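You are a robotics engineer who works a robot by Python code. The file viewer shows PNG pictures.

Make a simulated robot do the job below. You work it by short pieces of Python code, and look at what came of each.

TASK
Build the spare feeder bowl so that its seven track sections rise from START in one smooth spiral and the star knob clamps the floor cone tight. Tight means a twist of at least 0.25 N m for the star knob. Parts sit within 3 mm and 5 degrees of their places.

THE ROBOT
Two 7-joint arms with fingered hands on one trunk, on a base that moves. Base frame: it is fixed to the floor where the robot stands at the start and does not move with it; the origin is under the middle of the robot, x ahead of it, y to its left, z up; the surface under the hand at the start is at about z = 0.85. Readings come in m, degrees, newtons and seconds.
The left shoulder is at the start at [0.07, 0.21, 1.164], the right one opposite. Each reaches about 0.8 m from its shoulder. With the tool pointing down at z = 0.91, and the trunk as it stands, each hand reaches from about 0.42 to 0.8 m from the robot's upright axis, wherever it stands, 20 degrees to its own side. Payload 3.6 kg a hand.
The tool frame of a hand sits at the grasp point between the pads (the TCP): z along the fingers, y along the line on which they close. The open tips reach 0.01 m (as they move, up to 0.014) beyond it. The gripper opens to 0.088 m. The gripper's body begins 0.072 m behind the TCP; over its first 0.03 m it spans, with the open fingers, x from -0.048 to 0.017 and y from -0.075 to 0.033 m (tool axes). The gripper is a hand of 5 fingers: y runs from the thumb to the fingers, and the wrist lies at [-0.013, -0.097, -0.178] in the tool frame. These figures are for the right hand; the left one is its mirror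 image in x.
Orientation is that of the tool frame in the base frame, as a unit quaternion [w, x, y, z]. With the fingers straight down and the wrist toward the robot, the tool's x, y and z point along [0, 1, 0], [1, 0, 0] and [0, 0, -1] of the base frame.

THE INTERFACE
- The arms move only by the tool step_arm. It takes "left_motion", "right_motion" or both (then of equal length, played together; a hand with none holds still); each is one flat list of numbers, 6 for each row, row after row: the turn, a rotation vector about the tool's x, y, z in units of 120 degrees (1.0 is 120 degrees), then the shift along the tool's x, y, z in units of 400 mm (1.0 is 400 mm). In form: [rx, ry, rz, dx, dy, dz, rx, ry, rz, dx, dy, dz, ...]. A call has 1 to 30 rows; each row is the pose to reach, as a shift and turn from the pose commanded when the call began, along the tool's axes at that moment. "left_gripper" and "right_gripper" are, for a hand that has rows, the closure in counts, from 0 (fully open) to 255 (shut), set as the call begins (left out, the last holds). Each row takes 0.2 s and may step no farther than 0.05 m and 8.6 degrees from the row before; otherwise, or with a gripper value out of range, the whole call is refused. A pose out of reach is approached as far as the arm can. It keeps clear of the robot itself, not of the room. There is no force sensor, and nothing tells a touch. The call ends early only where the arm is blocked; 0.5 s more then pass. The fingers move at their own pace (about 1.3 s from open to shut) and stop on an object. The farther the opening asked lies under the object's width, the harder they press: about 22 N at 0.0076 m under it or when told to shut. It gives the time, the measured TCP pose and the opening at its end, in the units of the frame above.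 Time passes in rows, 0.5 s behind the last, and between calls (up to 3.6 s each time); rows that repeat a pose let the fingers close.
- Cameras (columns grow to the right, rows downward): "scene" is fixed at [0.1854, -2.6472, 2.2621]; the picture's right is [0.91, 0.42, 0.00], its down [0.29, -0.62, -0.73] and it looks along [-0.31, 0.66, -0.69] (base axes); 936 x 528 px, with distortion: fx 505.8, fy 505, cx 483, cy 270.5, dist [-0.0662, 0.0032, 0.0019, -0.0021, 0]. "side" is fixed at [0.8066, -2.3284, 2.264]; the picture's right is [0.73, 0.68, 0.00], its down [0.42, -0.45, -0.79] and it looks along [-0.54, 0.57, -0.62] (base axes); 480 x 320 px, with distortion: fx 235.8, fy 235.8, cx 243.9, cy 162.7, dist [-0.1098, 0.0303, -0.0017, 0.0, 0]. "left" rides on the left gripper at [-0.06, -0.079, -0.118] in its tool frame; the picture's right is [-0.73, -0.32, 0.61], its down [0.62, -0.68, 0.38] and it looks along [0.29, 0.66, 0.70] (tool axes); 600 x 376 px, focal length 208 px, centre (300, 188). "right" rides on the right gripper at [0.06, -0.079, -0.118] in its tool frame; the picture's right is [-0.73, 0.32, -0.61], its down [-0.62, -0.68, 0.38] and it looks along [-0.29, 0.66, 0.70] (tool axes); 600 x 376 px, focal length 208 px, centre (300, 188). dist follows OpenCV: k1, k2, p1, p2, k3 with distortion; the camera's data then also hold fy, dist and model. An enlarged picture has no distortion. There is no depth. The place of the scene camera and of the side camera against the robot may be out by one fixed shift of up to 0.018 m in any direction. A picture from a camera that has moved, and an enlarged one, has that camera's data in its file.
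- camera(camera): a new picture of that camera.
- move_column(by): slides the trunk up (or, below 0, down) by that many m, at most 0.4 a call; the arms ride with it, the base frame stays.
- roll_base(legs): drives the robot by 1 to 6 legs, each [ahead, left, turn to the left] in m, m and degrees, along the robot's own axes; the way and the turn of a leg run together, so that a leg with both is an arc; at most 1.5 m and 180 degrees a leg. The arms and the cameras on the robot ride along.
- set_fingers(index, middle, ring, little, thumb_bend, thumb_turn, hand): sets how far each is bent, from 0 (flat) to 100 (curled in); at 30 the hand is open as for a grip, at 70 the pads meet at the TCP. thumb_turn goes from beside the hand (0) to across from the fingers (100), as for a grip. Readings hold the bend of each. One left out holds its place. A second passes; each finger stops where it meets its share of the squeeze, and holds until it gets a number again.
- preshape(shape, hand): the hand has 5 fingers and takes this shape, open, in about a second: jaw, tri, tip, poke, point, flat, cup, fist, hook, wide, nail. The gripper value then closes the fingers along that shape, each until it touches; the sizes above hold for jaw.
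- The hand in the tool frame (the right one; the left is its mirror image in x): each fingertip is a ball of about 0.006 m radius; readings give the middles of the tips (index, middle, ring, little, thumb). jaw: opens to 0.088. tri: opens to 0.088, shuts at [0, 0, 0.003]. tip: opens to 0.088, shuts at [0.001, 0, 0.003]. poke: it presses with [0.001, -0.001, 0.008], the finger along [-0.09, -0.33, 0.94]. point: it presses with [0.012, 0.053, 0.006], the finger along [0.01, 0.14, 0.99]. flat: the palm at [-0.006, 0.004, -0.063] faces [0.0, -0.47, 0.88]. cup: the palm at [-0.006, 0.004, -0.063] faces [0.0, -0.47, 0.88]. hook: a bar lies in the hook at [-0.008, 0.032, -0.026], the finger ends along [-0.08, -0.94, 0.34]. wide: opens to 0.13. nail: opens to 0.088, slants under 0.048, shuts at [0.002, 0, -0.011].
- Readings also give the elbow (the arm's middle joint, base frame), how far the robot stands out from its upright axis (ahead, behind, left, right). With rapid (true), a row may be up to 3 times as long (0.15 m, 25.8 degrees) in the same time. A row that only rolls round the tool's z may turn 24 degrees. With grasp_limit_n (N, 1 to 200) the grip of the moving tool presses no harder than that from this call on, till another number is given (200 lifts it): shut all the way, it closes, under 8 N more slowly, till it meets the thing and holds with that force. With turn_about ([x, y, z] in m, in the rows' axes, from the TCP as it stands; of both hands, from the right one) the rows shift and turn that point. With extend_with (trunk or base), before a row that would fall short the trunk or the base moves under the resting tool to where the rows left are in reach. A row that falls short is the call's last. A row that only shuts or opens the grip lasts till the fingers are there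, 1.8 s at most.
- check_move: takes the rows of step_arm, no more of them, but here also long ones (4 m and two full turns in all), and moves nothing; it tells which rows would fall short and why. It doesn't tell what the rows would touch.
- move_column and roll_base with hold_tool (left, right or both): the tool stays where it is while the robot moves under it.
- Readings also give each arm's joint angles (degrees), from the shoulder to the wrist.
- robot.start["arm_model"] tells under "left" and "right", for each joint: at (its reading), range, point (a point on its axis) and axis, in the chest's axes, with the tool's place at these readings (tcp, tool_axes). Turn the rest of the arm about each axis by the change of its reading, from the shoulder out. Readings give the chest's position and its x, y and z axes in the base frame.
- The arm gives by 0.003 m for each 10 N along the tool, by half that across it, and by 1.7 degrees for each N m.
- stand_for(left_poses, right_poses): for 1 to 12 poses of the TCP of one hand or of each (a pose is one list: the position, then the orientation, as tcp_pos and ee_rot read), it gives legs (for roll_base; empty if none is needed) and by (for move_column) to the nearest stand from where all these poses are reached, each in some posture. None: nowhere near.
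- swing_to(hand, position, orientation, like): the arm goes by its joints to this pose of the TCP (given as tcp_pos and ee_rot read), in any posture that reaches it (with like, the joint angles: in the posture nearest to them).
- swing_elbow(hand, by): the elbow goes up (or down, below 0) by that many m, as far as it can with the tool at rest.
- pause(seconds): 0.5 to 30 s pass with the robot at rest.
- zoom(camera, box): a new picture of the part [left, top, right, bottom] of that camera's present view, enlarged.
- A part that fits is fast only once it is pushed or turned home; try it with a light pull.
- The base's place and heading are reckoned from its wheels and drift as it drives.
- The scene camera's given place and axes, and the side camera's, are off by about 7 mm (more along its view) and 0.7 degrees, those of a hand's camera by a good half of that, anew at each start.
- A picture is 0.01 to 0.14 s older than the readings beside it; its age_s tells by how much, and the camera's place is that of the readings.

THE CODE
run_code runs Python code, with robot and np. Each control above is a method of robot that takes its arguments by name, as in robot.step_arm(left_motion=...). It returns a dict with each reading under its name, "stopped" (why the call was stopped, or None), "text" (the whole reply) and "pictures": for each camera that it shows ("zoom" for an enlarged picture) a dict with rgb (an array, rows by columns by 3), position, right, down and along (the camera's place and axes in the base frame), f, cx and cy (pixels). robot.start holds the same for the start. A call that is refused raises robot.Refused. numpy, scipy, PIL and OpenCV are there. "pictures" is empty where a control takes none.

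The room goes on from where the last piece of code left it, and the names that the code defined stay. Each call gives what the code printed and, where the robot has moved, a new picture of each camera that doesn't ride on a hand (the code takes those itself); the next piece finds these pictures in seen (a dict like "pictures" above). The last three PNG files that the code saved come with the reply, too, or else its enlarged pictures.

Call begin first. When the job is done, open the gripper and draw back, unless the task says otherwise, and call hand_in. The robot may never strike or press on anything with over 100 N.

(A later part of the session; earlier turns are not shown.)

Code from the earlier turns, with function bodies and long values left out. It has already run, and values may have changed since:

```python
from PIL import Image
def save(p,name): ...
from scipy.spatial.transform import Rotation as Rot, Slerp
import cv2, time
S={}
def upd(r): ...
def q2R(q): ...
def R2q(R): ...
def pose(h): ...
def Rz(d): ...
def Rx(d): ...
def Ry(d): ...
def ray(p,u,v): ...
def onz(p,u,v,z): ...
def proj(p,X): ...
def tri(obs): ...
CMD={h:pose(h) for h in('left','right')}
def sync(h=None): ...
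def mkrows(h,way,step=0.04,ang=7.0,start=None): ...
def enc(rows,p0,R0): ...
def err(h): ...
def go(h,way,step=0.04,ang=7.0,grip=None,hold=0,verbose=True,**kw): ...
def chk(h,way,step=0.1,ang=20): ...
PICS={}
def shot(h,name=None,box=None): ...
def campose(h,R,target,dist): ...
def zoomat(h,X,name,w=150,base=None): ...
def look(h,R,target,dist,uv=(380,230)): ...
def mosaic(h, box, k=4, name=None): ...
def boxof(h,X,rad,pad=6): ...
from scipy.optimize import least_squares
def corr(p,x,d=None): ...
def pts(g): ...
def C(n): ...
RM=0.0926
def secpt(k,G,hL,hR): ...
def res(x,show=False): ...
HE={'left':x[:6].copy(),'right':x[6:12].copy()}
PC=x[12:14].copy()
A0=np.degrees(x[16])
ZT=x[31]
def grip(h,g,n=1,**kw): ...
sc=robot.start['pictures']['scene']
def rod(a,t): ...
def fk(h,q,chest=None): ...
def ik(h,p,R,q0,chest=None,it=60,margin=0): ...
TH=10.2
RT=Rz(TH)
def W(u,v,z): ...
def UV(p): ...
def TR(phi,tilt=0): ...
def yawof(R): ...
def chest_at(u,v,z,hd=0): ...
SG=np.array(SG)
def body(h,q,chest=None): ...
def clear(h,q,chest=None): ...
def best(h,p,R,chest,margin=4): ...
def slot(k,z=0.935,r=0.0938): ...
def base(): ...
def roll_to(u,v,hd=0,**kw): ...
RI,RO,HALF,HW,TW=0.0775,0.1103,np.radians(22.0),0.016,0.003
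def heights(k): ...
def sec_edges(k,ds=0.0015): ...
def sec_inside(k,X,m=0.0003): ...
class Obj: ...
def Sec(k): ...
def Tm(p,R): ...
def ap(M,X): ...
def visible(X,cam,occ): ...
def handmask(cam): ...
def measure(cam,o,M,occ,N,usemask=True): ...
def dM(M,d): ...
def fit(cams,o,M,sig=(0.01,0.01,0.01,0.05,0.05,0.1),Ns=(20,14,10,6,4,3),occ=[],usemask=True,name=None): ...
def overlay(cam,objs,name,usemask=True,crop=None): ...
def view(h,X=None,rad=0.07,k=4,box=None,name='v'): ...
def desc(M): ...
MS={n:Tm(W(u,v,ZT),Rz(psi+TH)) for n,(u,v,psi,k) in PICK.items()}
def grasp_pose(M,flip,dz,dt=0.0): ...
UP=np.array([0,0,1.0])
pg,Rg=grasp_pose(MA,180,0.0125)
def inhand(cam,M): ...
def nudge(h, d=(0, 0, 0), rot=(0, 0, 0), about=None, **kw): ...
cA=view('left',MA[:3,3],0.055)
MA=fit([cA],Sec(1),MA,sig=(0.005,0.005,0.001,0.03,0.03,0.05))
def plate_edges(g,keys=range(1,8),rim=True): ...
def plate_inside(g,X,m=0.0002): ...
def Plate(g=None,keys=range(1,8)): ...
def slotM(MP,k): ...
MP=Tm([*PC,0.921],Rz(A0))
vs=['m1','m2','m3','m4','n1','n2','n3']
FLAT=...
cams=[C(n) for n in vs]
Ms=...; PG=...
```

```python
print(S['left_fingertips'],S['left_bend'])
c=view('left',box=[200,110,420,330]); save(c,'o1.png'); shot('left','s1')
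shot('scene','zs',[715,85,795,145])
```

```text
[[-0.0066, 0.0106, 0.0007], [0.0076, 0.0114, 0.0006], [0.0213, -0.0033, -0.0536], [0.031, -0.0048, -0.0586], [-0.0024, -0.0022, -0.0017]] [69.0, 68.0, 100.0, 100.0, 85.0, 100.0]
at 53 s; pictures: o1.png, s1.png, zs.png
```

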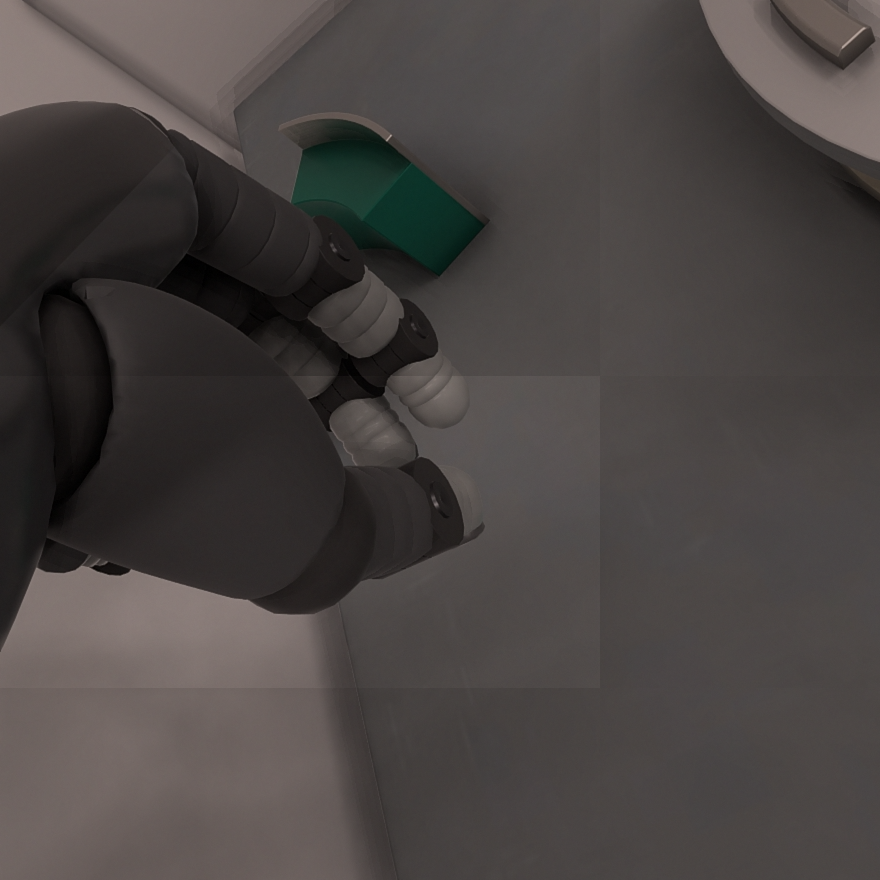

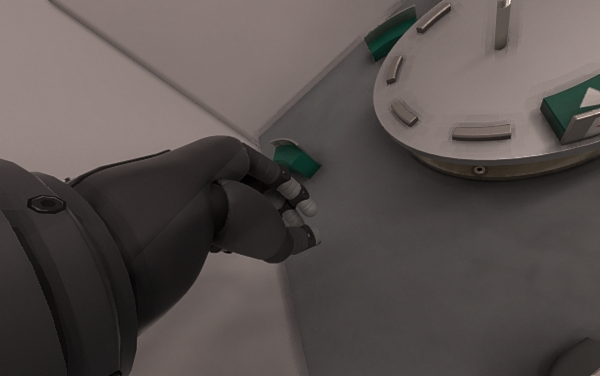

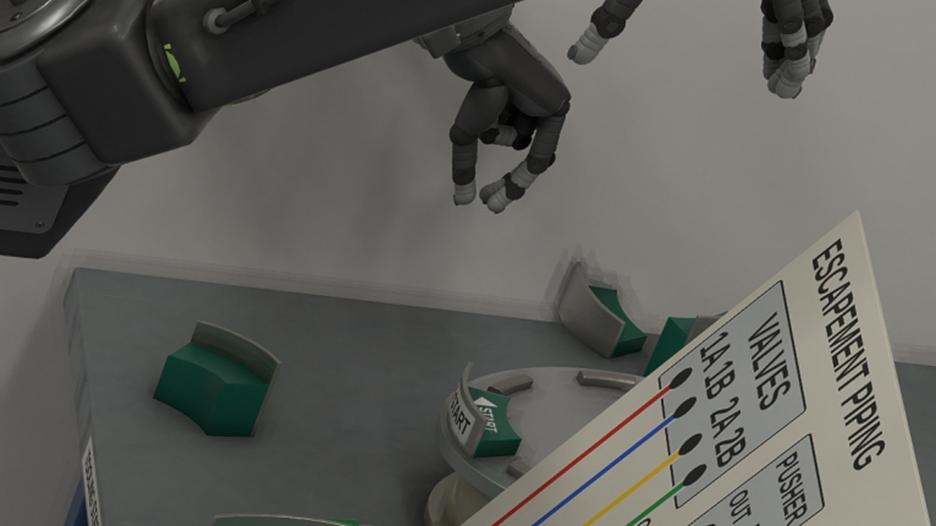

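```python
grip('left',110,grasp_limit_n=15)
go('left',(W(0.52,0.40,1.03),TR(35)))
shot('left','s1')
c=view('left',box=[230,100,450,330]); save(c,'o1.png')
```

```text
110 w 0.0494 [47.0, 47.0, 95.0, 96.0, 48.0, 100.0] [[-0.0071, 0.0308, 0.0038], [0.0074, 0.0306, 0.0027], [0.0209, -0.0066, -0.0462], [0.0312, -0.007, -0.0518], [-0.0002, -0.0316, 0.0033]] None
left at [0.4407 0.485  1.0302] err mm [-0.2 -0.8  0.2] deg [-0.1  0.1  0.1] w 0.0495 J [96.4, 82.3, -116.2, 104.6, 47.5, -55.4, 75.8]
at 56 s; pictures: scene, side, s1.png, o1.png
```

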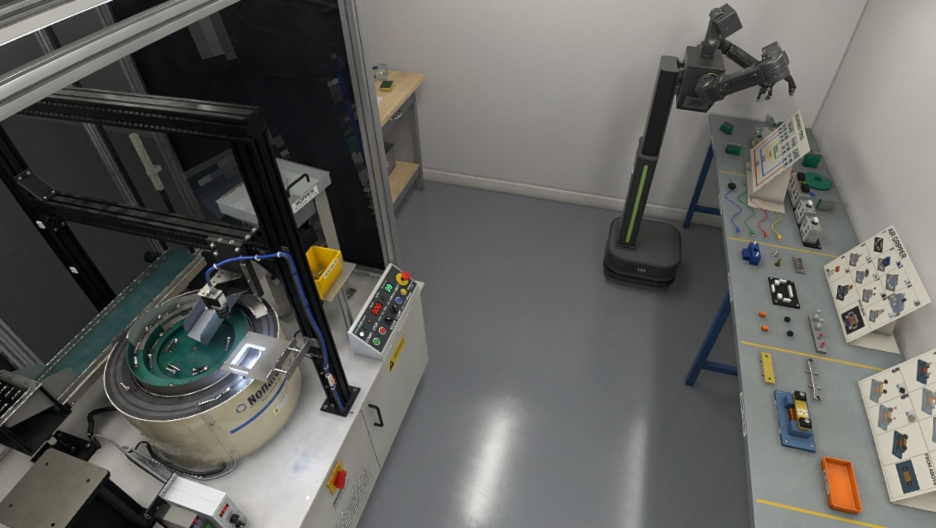

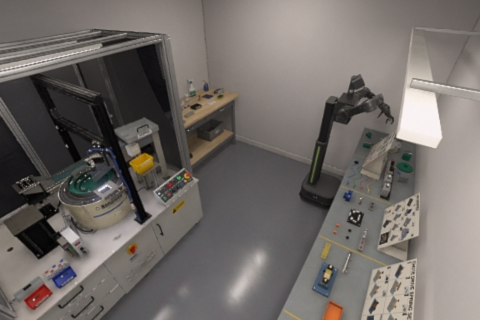

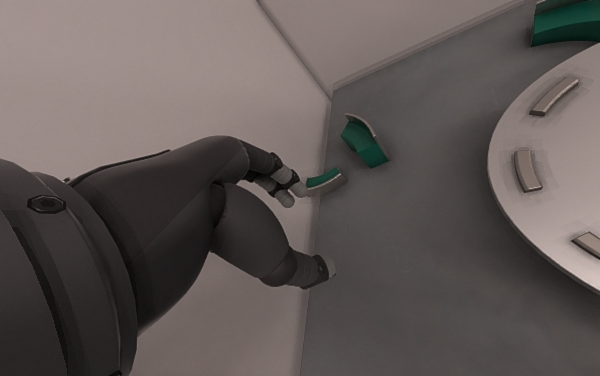

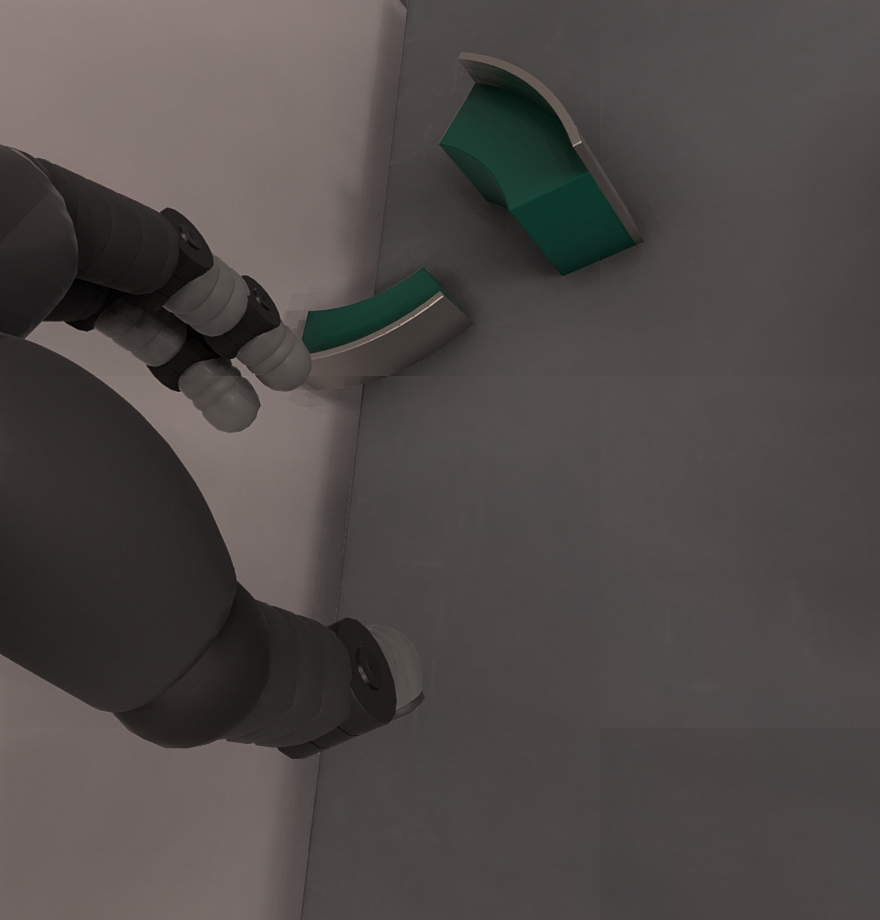

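```python
def clickfit(cam,k,ob,M0,z=None):
    hL,hR=heights(k); G=(RI,RO,HALF,HW)
    def mk(x): return Tm([x[0],x[1],M0[2,3] if z is None else z],Rz(x[2]))
    f=lambda x:np.concatenate([proj(cam,ap(mk(x),secpt(n,G,hL,hR)))-uv for n,uv in ob.items()])
    r=least_squares(f,[M0[0,3],M0[1,3],np.degrees(np.arctan2(M0[1,0],M0[0,0]))],x_scale=[1e-3,1e-3,1]); print('click res',r.fun.round(0)); return mk(r.x)
M=clickfit(c,1,dict(Lit=(425,268),Lwt=(441,294),Lwb=(472,322),Rit=(309,311)),Tm(W(0.62,0.5,ZT),Rz(200)))
MA=fit([c],Sec(1),M,sig=(0.005,0.005,0.001,0.02,0.02,0.05),Ns=(8,5,3)); print(desc(MA))
MB=fit([c],Sec(6),MS['B'],sig=(0.005,0.005,0.001,1e-4,1e-4,0.05)); print(desc(MB))
overlay(c,[(Sec(1),MA),(Sec(6),MB)],'o1')
print('edge',UV(onz(c,405,30,ZT)),UV(onz(c,302,900,ZT)))
# wall corner line seen from two places
p1=corr(dict(PICS['d1']),HE['left']); p2=corr(dict(PICS['s1']),HE['left'])
for p,uv in((p1,(60,0)),(p1,(240,102)),(p2,(258,0)),(p2,(328,98)),(C('n2'),(0,46)),(C('n2'),(172,230))):
    o,d=ray(p,*uv); o=UV(o);d=UV(d)
    print([(o+d*(u-o[0])/d[0]).round(3) for u in(0.885,0.895,0.905)])
```

```text
click res [-2. -2.  0. -0.  1.  2.  0. -0.]
fit n=208/213 inl=0.92 shift mm [-0.2  0.1 -0. ] deg [0.81 0.49 0.6 ]
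uvz [0.6418 0.5021 0.8515] dir -163.57 lean [ 0.5  -0.81]
fit n=354/355 inl=0.91 shift mm [-1.9 -0.5  1.2] deg [0.   0.   0.16]
uvz [0.6947 0.4222 0.8527] dir -52.04 lean [ 0. -0.]
edge [0.8303 0.5123 0.8515] [0.417  0.5135 0.8515]
[array([0.885, 0.531, 1.121]), array([0.895, 0.537, 1.118]), array([0.905, 0.542, 1.114])]
[array([0.885, 0.528, 0.838]), array([0.895, 0.533, 0.826]), array([0.905, 0.539, 0.813])]
[array([0.885, 0.531, 1.067]), array([0.895, 0.537, 1.065]), array([0.905, 0.543, 1.063])]
[array([0.885, 0.537, 0.835]), array([0.895, 0.542, 0.827]), array([0.905, 0.548, 0.819])]
[array([0.885, 0.536, 0.968]), array([0.895, 0.541, 0.962]), array([0.905, 0.546, 0.955])]
[array([0.885, 0.535, 0.811]), array([0.895, 0.54 , 0.8  ]), array([0.905, 0.546, 0.789])]
at 56 s; pictures: o1.png
```

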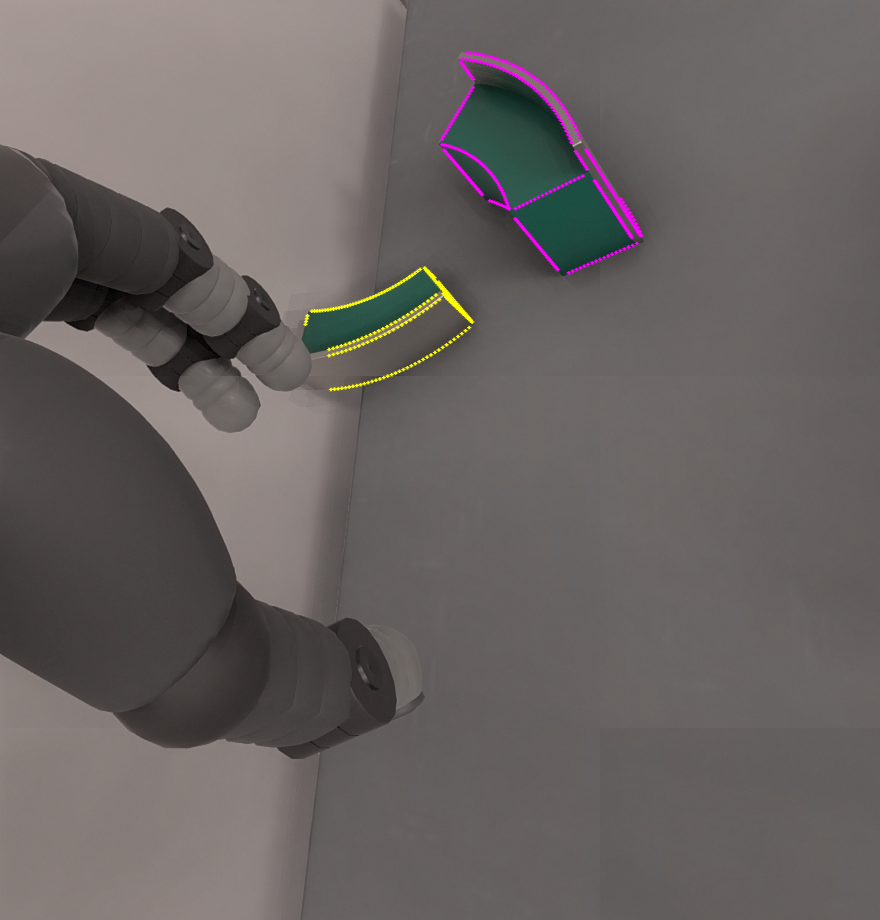

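```python
def clear(h,q,chest=None):
    X,r=body(h,q,chest)
    return dict(side=round(float(min((0.54-X[2:,1]-r[2:]).min(),(0.556-X[:2,1]-r[:2]).min())),3),back=round(float((0.885-X[:,0]-r).min()),3),sign=round(float((np.linalg.norm(X[:,None]-SG[None],axis=2).min(1)-r).min()),3))
p=W(0.55,0.28,1.14); los=p-np.array(sc['position']); los/=np.linalg.norm(los)
yv=np.cross([0,0,-1.0],los); yv/=np.linalg.norm(yv); R=np.stack([los,yv,np.cross(los,yv)],1); print(R)
r=chk('left',(p,R))
if 'every row' in r['text']:
    go('left',(p,R))
def scene_at(X,name,w=50):
    K=np.array([[505.8,0,483],[0,505,270.5],[0,0,1]]); d=np.array(X)-sc['position']; Xc=np.array([[d@sc['right'],d@sc['down'],d@sc['along']]])
    u,v=cv2.projectPoints(Xc,np.zeros(3),np.zeros(3),K,np.array([-0.0662,0.0032,0.0019,-0.0021,0]))[0][0,0]
    return shot('scene',name,[int(u-w/2),int(v-w*0.282),int(u+w/2),int(v+w*0.282)])
grip('left',160)
z_=scene_at(pose('left')[0]+0.03*UP,'zs',60)
shot('right','s2')
```

```text
[[ 0.0946  0.9949 -0.035 ]
 [ 0.9332 -0.1009 -0.3449]
 [-0.3467  0.     -0.938 ]]
every row is in reach
left fingertips at the last pose, as now bent (base frame): [[0.521, 0.362, 1.14], [0.522, 0.375, 1.135], [0.488, 0.409, 1.177], [0.488, 0.42, 1.179], [0.459, 0.375, 1.138]]
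left at [0.4904 0.3733 1.1411] err mm [-1.3  0.3  1.1] deg [ 0.2  0.1 -0.1] w 0.05 J [100.3, 78.9, -104.6, 95.4, 113.1, -48.6, -2.4]
160 w 0.0328 [55.0, 55.0, 95.0, 96.0, 55.0, 100.0] [[-0.0065, 0.0212, 0.0026], [0.0079, 0.0222, 0.0039], [0.0209, -0.0066, -0.0462], [0.0298, -0.0077, -0.0527], [0.0003, -0.0234, 0.0023]] None
at 59 s; pictures: scene, side, zs.png, s2.png
```

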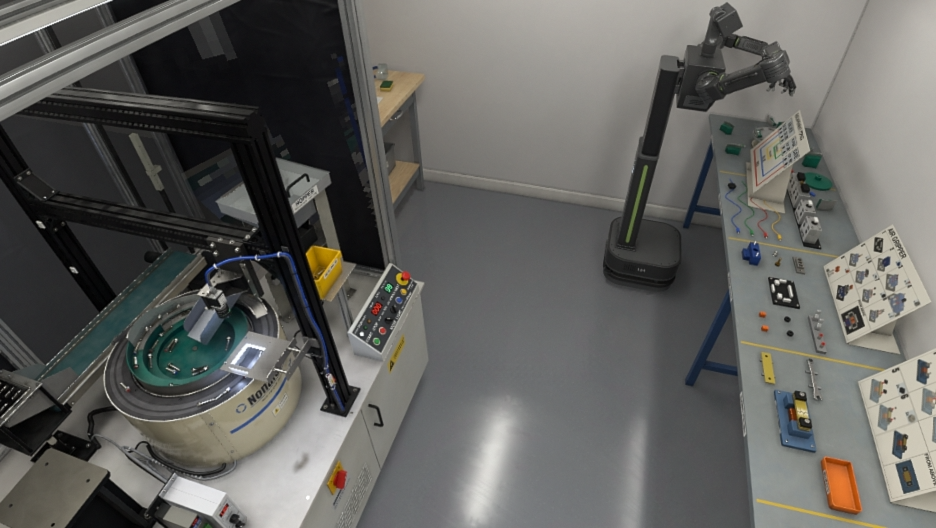

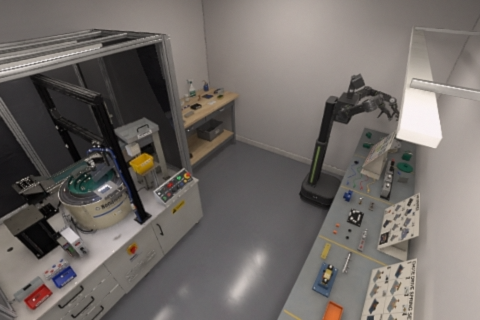

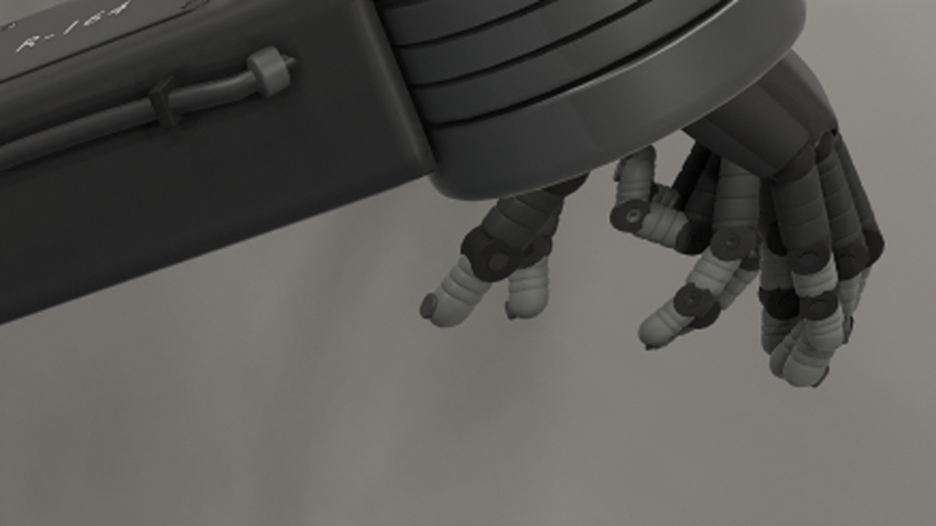

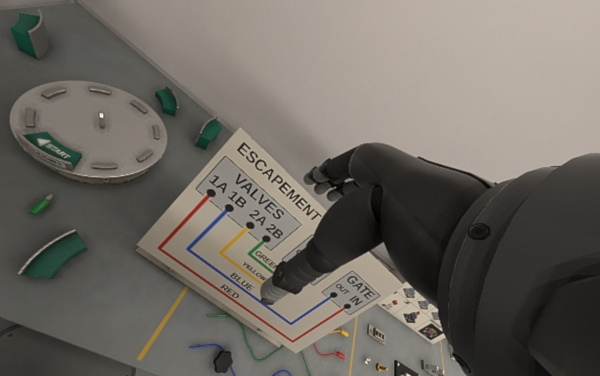

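```python
nudge('left',(0.02,0,-0.08))
ims=[]
def side_crop():
    z_=scene_at(pose('left')[0]+0.025*UP,'zs',50); im=z_['rgb'][:,200:700]; return np.clip(255*(im/255.)**0.7,0,255).astype(np.uint8)
ims.append(side_crop())
for sh in('jaw','tip','nail'):
    upd(robot.preshape(shape=sh,hand='left')); grip('left',160); ims.append(side_crop())
Image.fromarray(np.vstack([np.hstack(ims[:2]),np.hstack(ims[2:])])).save('shapes.png')
```

```text
left at [0.5071 0.3779 1.0612] err mm [-4.3  1.4  1.2] deg [ 0.1  0.1 -0.2] w 0.033 J [88.5, 73.3, -105.3, 87.9, 118.4, -38.3, -11.8]
160 w 0.0322 [55.0, 56.0, 55.0, 55.0, 56.0, 100.0] [[-0.0044, 0.0221, 0.0022], [0.0087, 0.0217, 0.0028], [0.0223, 0.0234, -0.0001], [0.0354, 0.0248, -0.0099], [0.0007, -0.0219, 0.0025]] None
160 w 0.0329 [57.0, 93.0, 95.0, 96.0, 54.0, 100.0] [[-0.0004, 0.0196, 0.0035], [0.007, -0.0029, -0.0405], [0.0212, -0.006, -0.0467], [0.0301, -0.0074, -0.0517], [0.0, -0.0229, 0.0018]] None
160 w 0.0319 [64.0, 93.0, 95.0, 96.0, 45.0, 100.0] [[-0.0014, 0.0225, -0.0104], [0.0068, -0.0031, -0.039], [0.0212, -0.006, -0.0467], [0.0313, -0.0064, -0.0517], [-0.0011, -0.0228, -0.011]] None
at 68 s; pictures: scene, side, zs.png, shapes.png
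```

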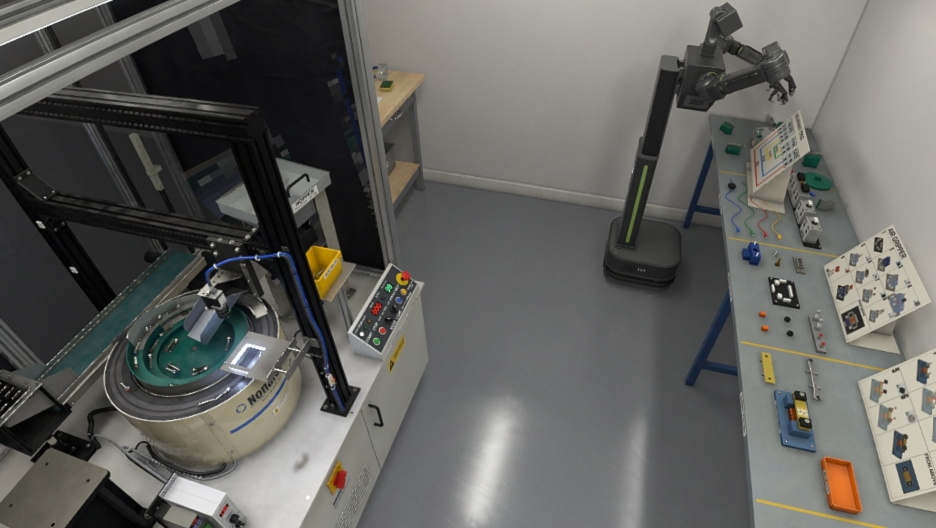

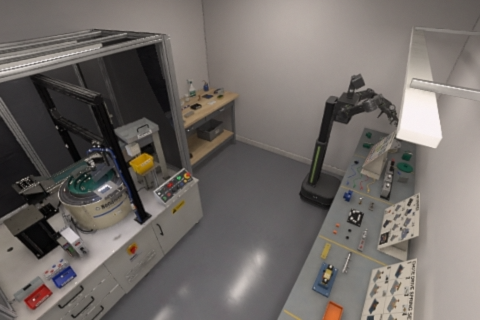

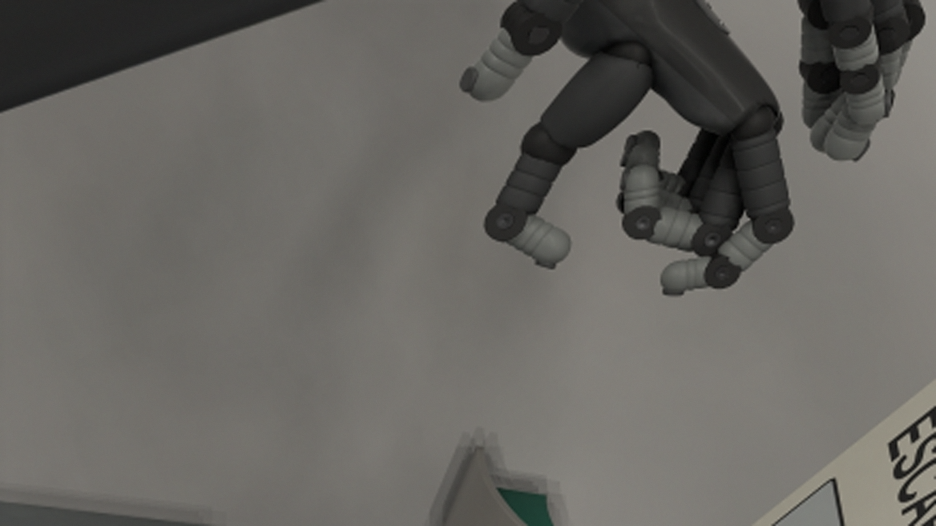

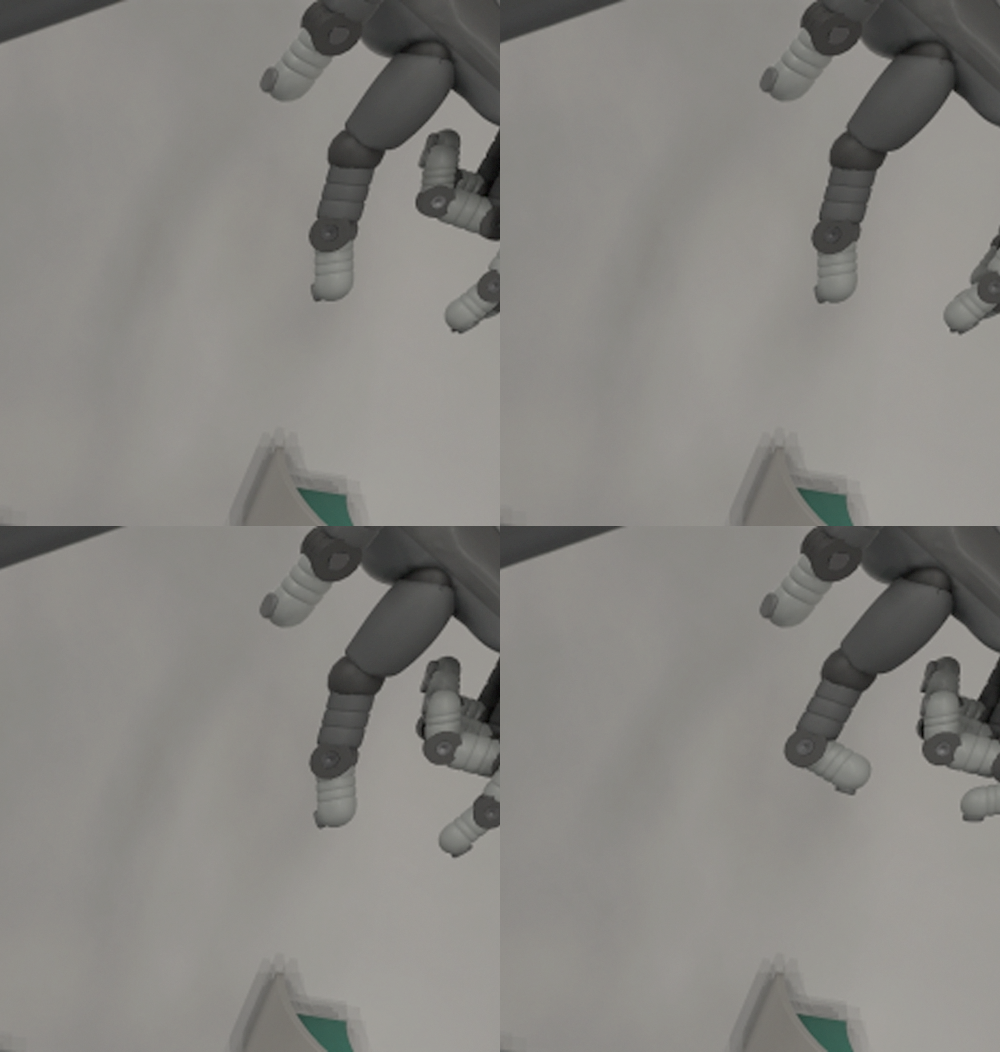

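```python
upd(robot.preshape(shape='tip',hand='left')); grip('left',105)
sync(); go('left',(W(0.50,0.33,1.05),TR(15)))
r=roll_to(0.16,-0.083,0.3)
def rolled(phi,roll): return TR(phi)@Ry(roll)
Rg=rolled(23.8,20); print('tool z',UV(Rg[:,2]),'tool x',UV(Rg[:,0]))
pg=ap(MA,np.array([0.0938*np.cos(0.128)-RM,0.0938*np.sin(0.128),0.0118])); print(UV(pg))
way=[(pg+W(-0.02,-0.04,0.10),Rg)]
def sim(h,way,step=0.03,ang=8):
    q=np.array(S[h+'_joint angles']); worst={}; ok_all=True
    for p,R in mkrows(h,way if isinstance(way,list) else [way],step,ang):
        q,ok=ik(h,p,R,q); ok_all&=ok
        for k,v in clear(h,q).items(): worst[k]=min(worst.get(k,9),v)
    print('sim ok' if ok_all else 'sim FAIL',worst,q.round(0)); return ok_all,worst
sim('left',way+[(pg,Rg)])
r=chk('left',way+[(pg,Rg)])
```

```text
105 w 0.0548 [46.0, 92.0, 95.0, 97.0, 46.0, 100.0] [[-0.0002, 0.0316, 0.0038], [0.0068, -0.0031, -0.039], [0.0207, -0.0065, -0.0459], [0.0308, -0.0071, -0.0516], [-0.0001, -0.0316, 0.0024]] None
left at [0.4364 0.4118 1.0478] err mm [ 2.7 -1.5 -2.2] deg [-0.   0.2  0.1] w 0.0555 J [93.7, 85.2, -111.4, 116.0, 48.5, -51.9, 62.7]
base [ 0.1519 -0.0814  0.2   ] None out [0.52, 0.267, 0.58, 0.425] chest z 1.3196
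tool z [-0.138   0.3129 -0.9397] tool x [-0.3792  0.8598  0.342 ]
[0.6449 0.4903 0.8631]
sim ok {'side': 0.017, 'back': 0.19, 'sign': 0.272} [  70.   61. -121.   67.   33.  -34.   78.]
every row is in reach
left fingertips at the last pose, as now bent (base frame): [[0.575, 0.616, 0.859], [0.551, 0.59, 0.903], [0.542, 0.597, 0.913], [0.537, 0.603, 0.922], [0.522, 0.58, 0.86]]
at 75 s; pictures: scene, side
```

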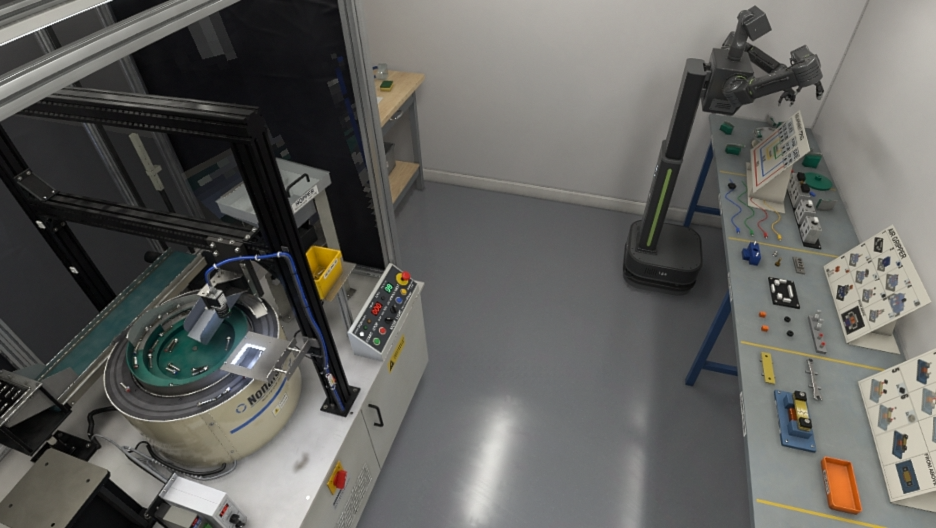

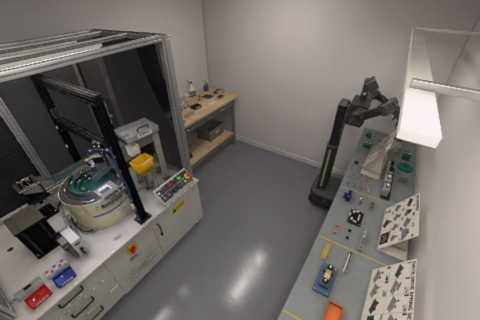

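```python
go('left',way)
go('left',(pg+W(0,-0.012,0.05),Rg),step=0.02)
c=view('left',MA[:3,3],0.075)
MA=fit([c],Sec(1),Tm(MA[:3,3],Rz(196.4+TH)),sig=(0.005,0.005,0.001,0.005,0.005,0.05)); print(desc(MA))
overlay(c,[(Sec(1),MA)],'o1'); shot('left','s1'); print(clear('left',S['left_joint angles']))
scene_at(pose('left')[0]+0.03*UP,'zs',110)
```

```text
left at [0.5367 0.5553 0.9632] err mm [1.5 1.5 0.1] deg [ 0.1  0.1 -0.2] w 0.0555 J [82.2, 76.7, -115.1, 95.3, 33.8, -52.7, 67.6]
left at [0.5514 0.5865 0.9135] err mm [1.4 1.6 0.4] deg [ 0.   0.2 -0.1] w 0.0555 J [77.7, 68.3, -119.4, 79.6, 34.3, -41.7, 71.3]
fit n=165/175 inl=0.87 shift mm [-1.3  0.4 -0.6] deg [ 0.21  0.06 -0.25]
uvz [0.6405 0.5025 0.8509] dir -163.85 lean [ 0.06 -0.21]
{'side': 0.028, 'back': 0.19, 'sign': 0.377}
at 78 s; pictures: scene, side, o1.png, s1.png, zs.png
```

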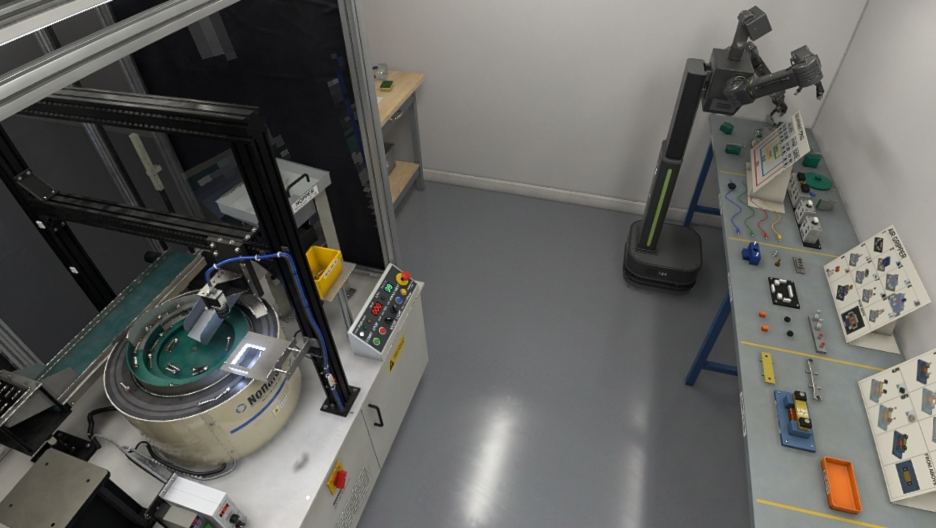

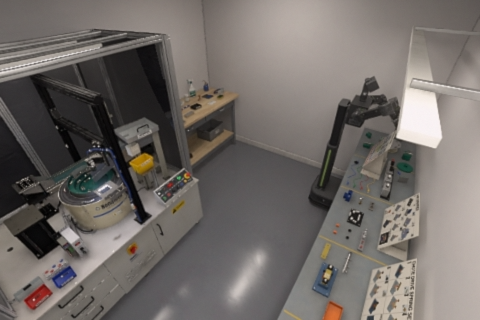

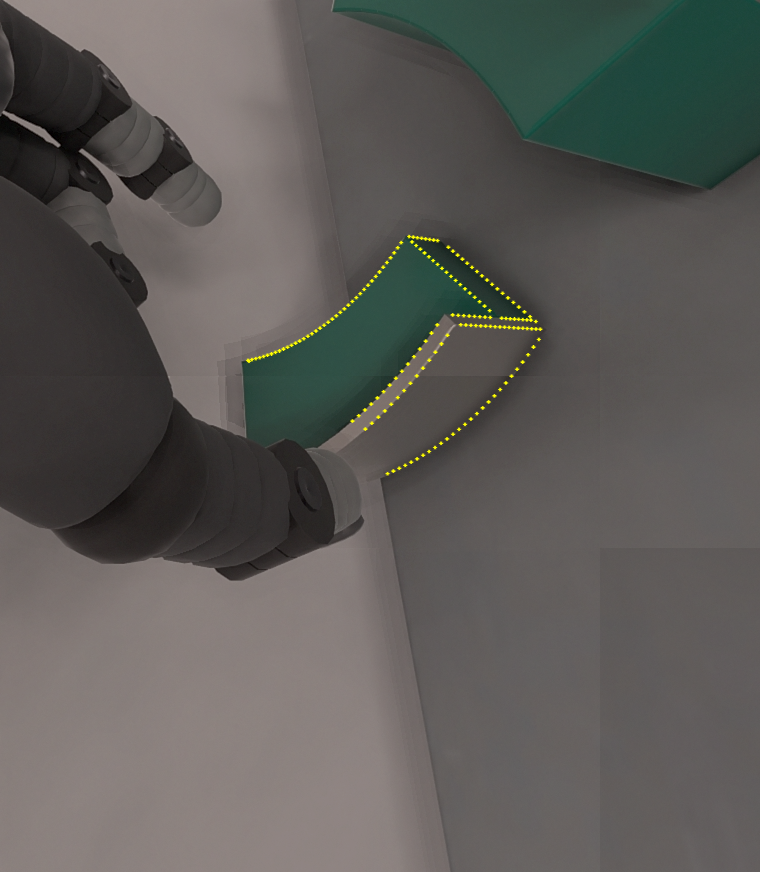

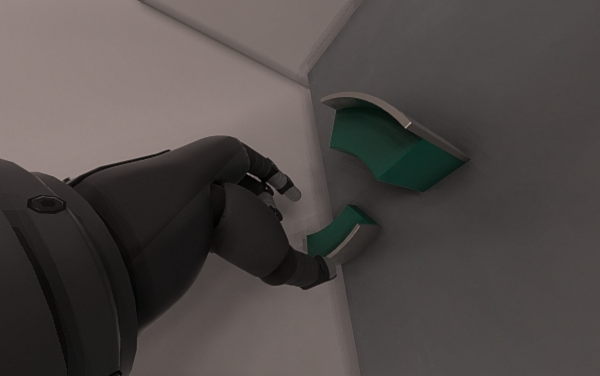

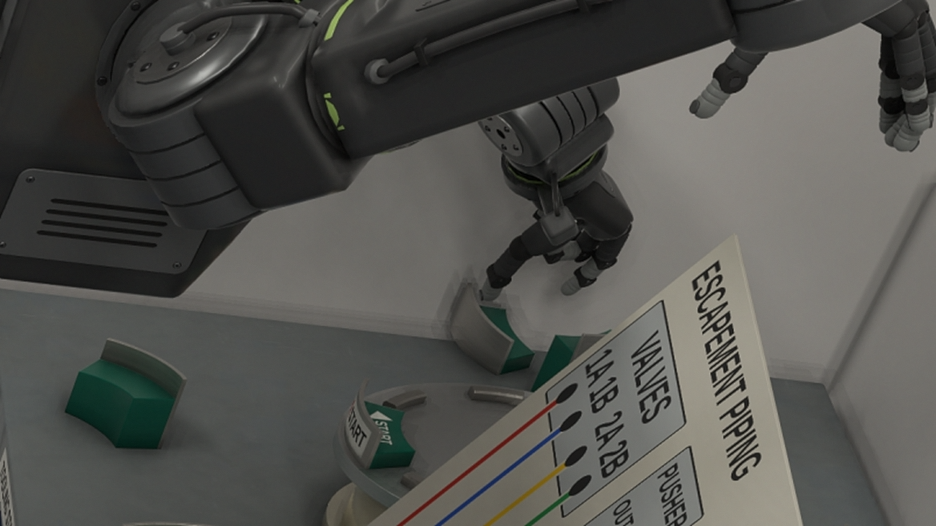

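```python
sync('left')
pg=ap(MA,np.array([0.0938*np.cos(0.14)-RM,0.0938*np.sin(0.14),0.0115])); Rg=rolled(24.2,20)
go('left',(pg,Rg),step=0.008)
c=view('left',MA[:3,3],0.06)
MA=fit([c],Sec(1),MA,sig=(0.005,0.005,0.001,0.005,0.005,0.05)); print(desc(MA)); Mt=inhand(c,MA)
def tips_in(Mt,h='left'):
    X=ap(np.linalg.inv(Mt),np.array(S[h+'_fingertips']))
    for i in(0,1,2,4): print('  tip',i,'r %.1f ang %.1f z %.1f'%(1000*np.hypot(X[i,0]+RM,X[i,1]),np.degrees(np.arctan2(X[i,1],X[i,0]+RM)),1000*X[i,2]))
tips_in(Mt)
overlay(c,[(Sec(1),MA)],'o1')
```

```text
left at [0.5464 0.5943 0.8605] err mm [-0.5 -1.8 -1.8] deg [ 0.1 -0.3 -0. ] w 0.0555 J [68.3, 62.4, -118.0, 69.0, 30.0, -35.2, 78.7]
fit n=112/112 inl=0.86 shift mm [0.5 0.  0.3] deg [-0.07 -0.05  0.51]
uvz [0.641  0.5025 0.8512] dir -163.34 lean [ 0.01 -0.14]
in hand mm [ 9.9  3.9 13.5] x axis [ 0.124 -0.991  0.04 ] z axis [ 0.339  0.004 -0.941]
  tip 0 r 64.2 ang 8.1 z 5.9
  tip 1 r 99.4 ang 12.5 z 49.4
  tip 2 r 102.5 ang 6.3 z 59.5
  tip 4 r 127.4 ang 8.0 z 6.9
at 80 s; pictures: scene, side, o1.png
```

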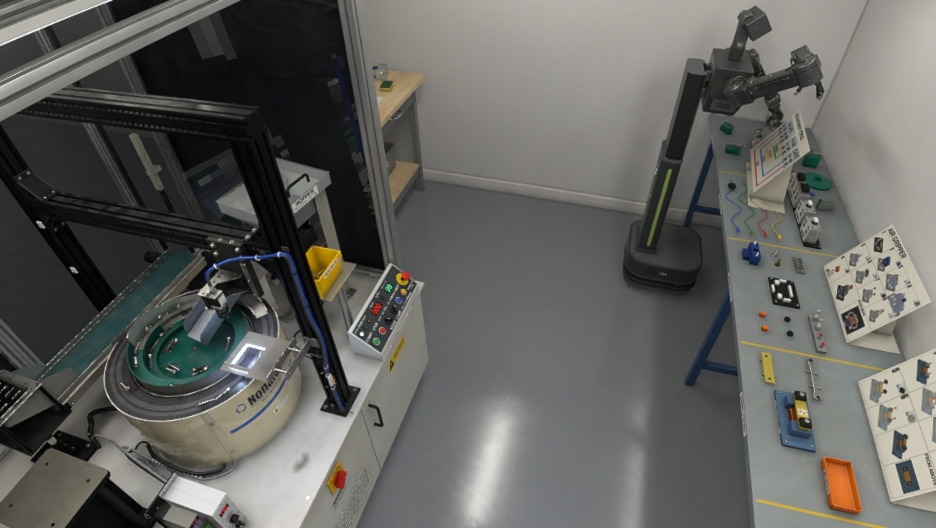

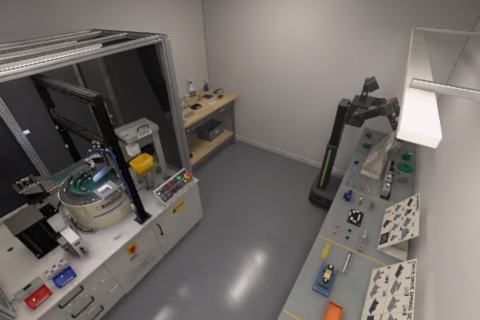

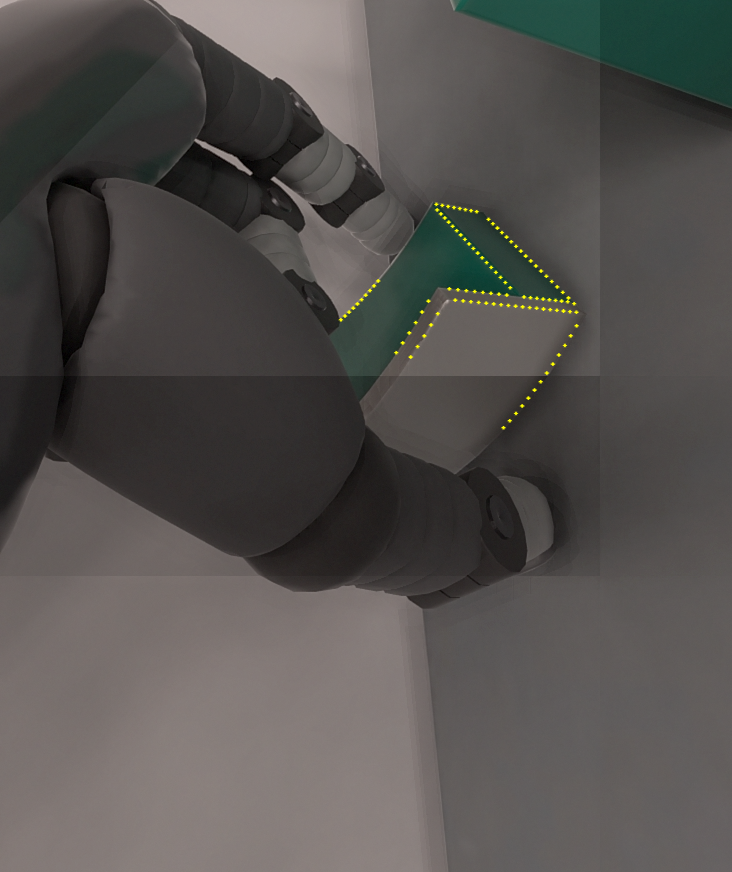

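```python
nudge('left',(0.0018,0.0008,0.0016))
grip('left',140,grasp_limit_n=5)
grip('left',255,grasp_limit_n=5)
c=view('left',MA[:3,3],0.06)
MA=fit([c],Sec(1),MA,sig=(0.005,0.005,0.001,0.01,0.01,0.05)); print(desc(MA)); Mt=inhand(c,MA); tips_in(Mt)
if 0.026<S['left_grip_width']<0.036:
    nudge('left',(-0.008,-0.02,0),step=0.004)
    c=view('left',MA[:3,3],0.07)
    MA=fit([c],Sec(1),Tm(*pose('left'))@Mt,sig=(0.005,0.005,0.002,0.02,0.02,0.05)); print(desc(MA)); Mt=inhand(c,MA); tips_in(Mt)
overlay(c,[(Sec(1),MA)],'o1')
```

```text
left at [0.5485 0.5952 0.8623] err mm [-0.1 -2.  -1.6] deg [ 0.1 -0.3 -0.1] w 0.0555 J [68.6, 62.3, -117.9, 68.7, 30.6, -35.0, 78.1]
140 w 0.04 [52.0, 93.0, 95.0, 97.0, 52.0, 100.0] [[0.0006, 0.0248, 0.0035], [0.0072, -0.0031, -0.04], [0.0207, -0.0065, -0.0459], [0.0308, -0.0071, -0.0516], [-0.0004, -0.0267, 0.0026]] None
255 w 0.03 [57.0, 97.0, 98.0, 99.0, 56.0, 100.0] [[0.0, 0.0205, 0.0029], [0.0066, -0.0026, -0.0443], [0.0208, -0.0065, -0.0499], [0.0298, -0.0073, -0.056], [-0.0005, -0.0205, 0.0027]] None
fit n=95/95 inl=0.82 shift mm [ 1.  -1.3  0.3] deg [ 0.07 -0.01  1.91]
uvz [0.642  0.5012 0.8515] dir -161.43 lean [ 0.01 -0.2 ]
in hand mm [ 8.7  1.8 14.2] x axis [ 0.091 -0.995  0.029] z axis [ 0.338  0.004 -0.941]
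  tip 0 r 73.6 ang 7.9 z 7.7
  tip 1 r 97.6 ang 13.1 z 54.3
  tip 2 r 100.7 ang 6.3 z 64.4
  tip 4 r 114.5 ang 7.3 z 7.6
left at [0.5442 0.5748 0.8623] err mm [-0.  -1.3 -1.6] deg [ 0.2 -0.3 -0. ] w 0.0282 J [68.2, 63.7, -116.8, 74.5, 27.1, -39.5, 81.2]
fit n=96/96 inl=0.74 shift mm [ 0.3 -0.7  0.7] deg [-0.15  0.43  0.21]
uvz [0.634  0.4813 0.8527] dir -161.14 lean [ 0.36 -0.16]
in hand mm [ 8.3  1.8 13.2] x axis [ 0.091 -0.996  0.02 ] z axis [ 0.337  0.011 -0.941]
  tip 0 r 73.6 ang 7.4 z 7.2
  tip 1 r 97.8 ang 13.1 z 56.9
  tip 2 r 99.8 ang 6.4 z 68.5
  tip 4 r 114.6 ang 6.9 z 6.7
at 85 s; pictures: scene, side, o1.png
```

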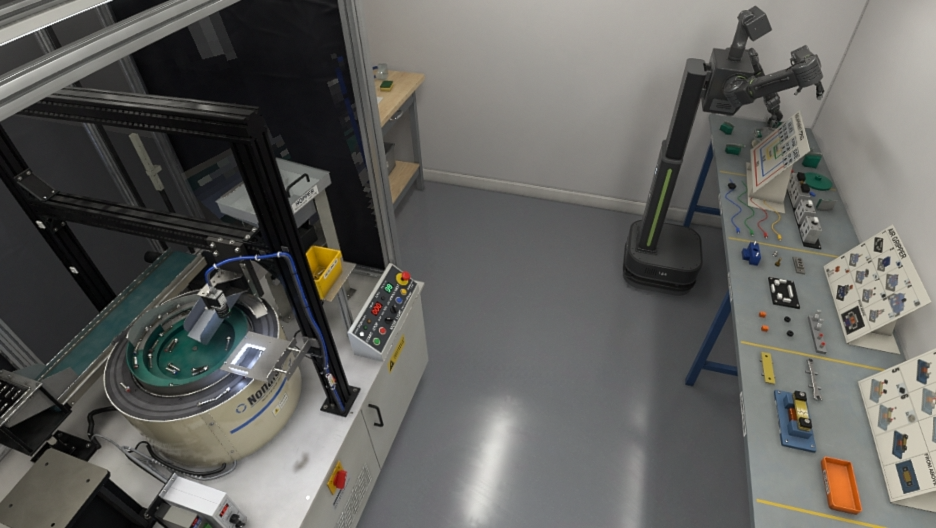

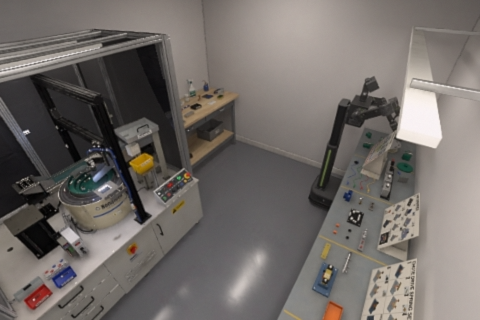

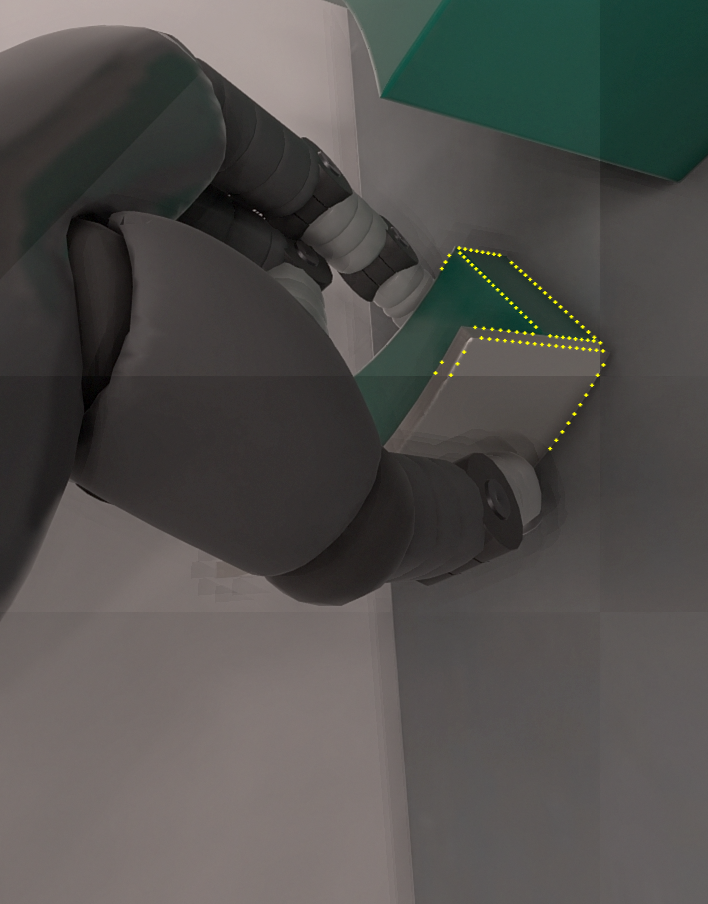

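```python
nudge('left',(-0.05,-0.025,0),step=0.006)
print(S['left_fingertips'])
nudge('left',(-0.065,-0.02,0),step=0.006)
c=view('left',Tm(*pose('left'))[:3,3],0.07)
MA=fit([c],Sec(1),Tm(*pose('left'))@Mt,sig=(0.005,0.005,0.002,0.02,0.02,0.05)); print(desc(MA)); Mt=inhand(c,MA); tips_in(Mt)
overlay(c,[(Sec(1),MA)],'o1')
grip('left',110)
nudge('left',(0,0,0.05),step=0.01)
go('left',(MA[:3,3]+0.075*UP,TR(18)))
upd(robot.preshape(shape='tri',hand='left')); grip('left',100)
c=view('left',MA[:3,3],0.06)
def flat(M,z=None): return Tm([M[0,3],M[1,3],ZT if z is None else z],Rz(np.degrees(np.arctan2(M[1,0],M[0,0]))))
MA=fit([c],Sec(1),flat(MA),sig=(0.005,0.005,0.001,1e-4,1e-4,0.05)); print(desc(MA))
overlay(c,[(Sec(1),MA)],'o2')
```

```text
left at [0.4994 0.5438 0.8607] err mm [-0.   1.2 -3.2] deg [ 0.3 -0.2 -0. ] w 0.0282 J [67.4, 70.3, -118.0, 88.8, 18.1, -46.4, 89.3]
[[0.0, 0.0205, 0.0029], [0.0069, -0.0023, -0.0477], [0.0216, -0.005, -0.0548], [0.031, -0.0046, -0.0578], [-0.0005, -0.0205, 0.0027]]
left at [0.439  0.5108 0.8622] err mm [-0.  -0.6 -1.7] deg [ 0.2 -0.4 -0. ] w 0.027 J [62.8, 77.8, -117.7, 102.5, 8.7, -53.0, 96.2]
fit n=100/100 inl=0.85 shift mm [ 0.2  0.3 -0.8] deg [ 0.22 -0.05 -2.67]
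uvz [0.5193 0.4372 0.8517] dir -163.76 lean [ 0.2 -0.3]
in hand mm [ 8.2  2.  14.1] x axis [ 0.134 -0.99   0.038] z axis [ 0.334  0.009 -0.942]
  tip 0 r 74.2 ang 6.4 z 8.1
  tip 1 r 97.0 ang 13.3 z 57.8
  tip 2 r 99.4 ang 6.6 z 69.4
  tip 4 r 115.6 ang 6.9 z 7.1
110 w 0.051 [47.0, 93.0, 96.0, 96.0, 46.0, 100.0] [[-0.0002, 0.0306, 0.0034], [0.0073, -0.003, -0.0406], [0.0209, -0.0063, -0.0474], [0.0303, -0.0075, -0.0528], [-0.0004, -0.032, 0.0028]] None
left at [0.4393 0.5087 0.912 ] err mm [ 0.3 -2.7 -1.9] deg [ 0.1 -0.3 -0. ] w 0.051 J [67.0, 85.1, -114.2, 110.9, 13.8, -56.0, 86.8]
left at [0.4338 0.5219 0.925 ] err mm [ 0.1 -0.4 -1.7] deg [ 0.  0. -0.] w 0.051 J [66.5, 95.5, -111.9, 105.4, 22.0, -22.8, 80.2]
100 w 0.0539 [45.0, 46.0, 95.0, 96.0, 45.0, 99.0] [[-0.0063, 0.0326, 0.0031], [0.0084, 0.0325, 0.0033], [0.0208, -0.0064, -0.0459], [0.0314, -0.0072, -0.0519], [0.0004, -0.0328, 0.003]] None
fit n=175/178 inl=0.97 shift mm [-0.6 -0.3  0.1] deg [ 0.   -0.   -0.24]
uvz [0.5187 0.437  0.8516] dir -164.01 lean [-0. -0.]
at 97 s; pictures: scene, side, o1.png, o2.png
```

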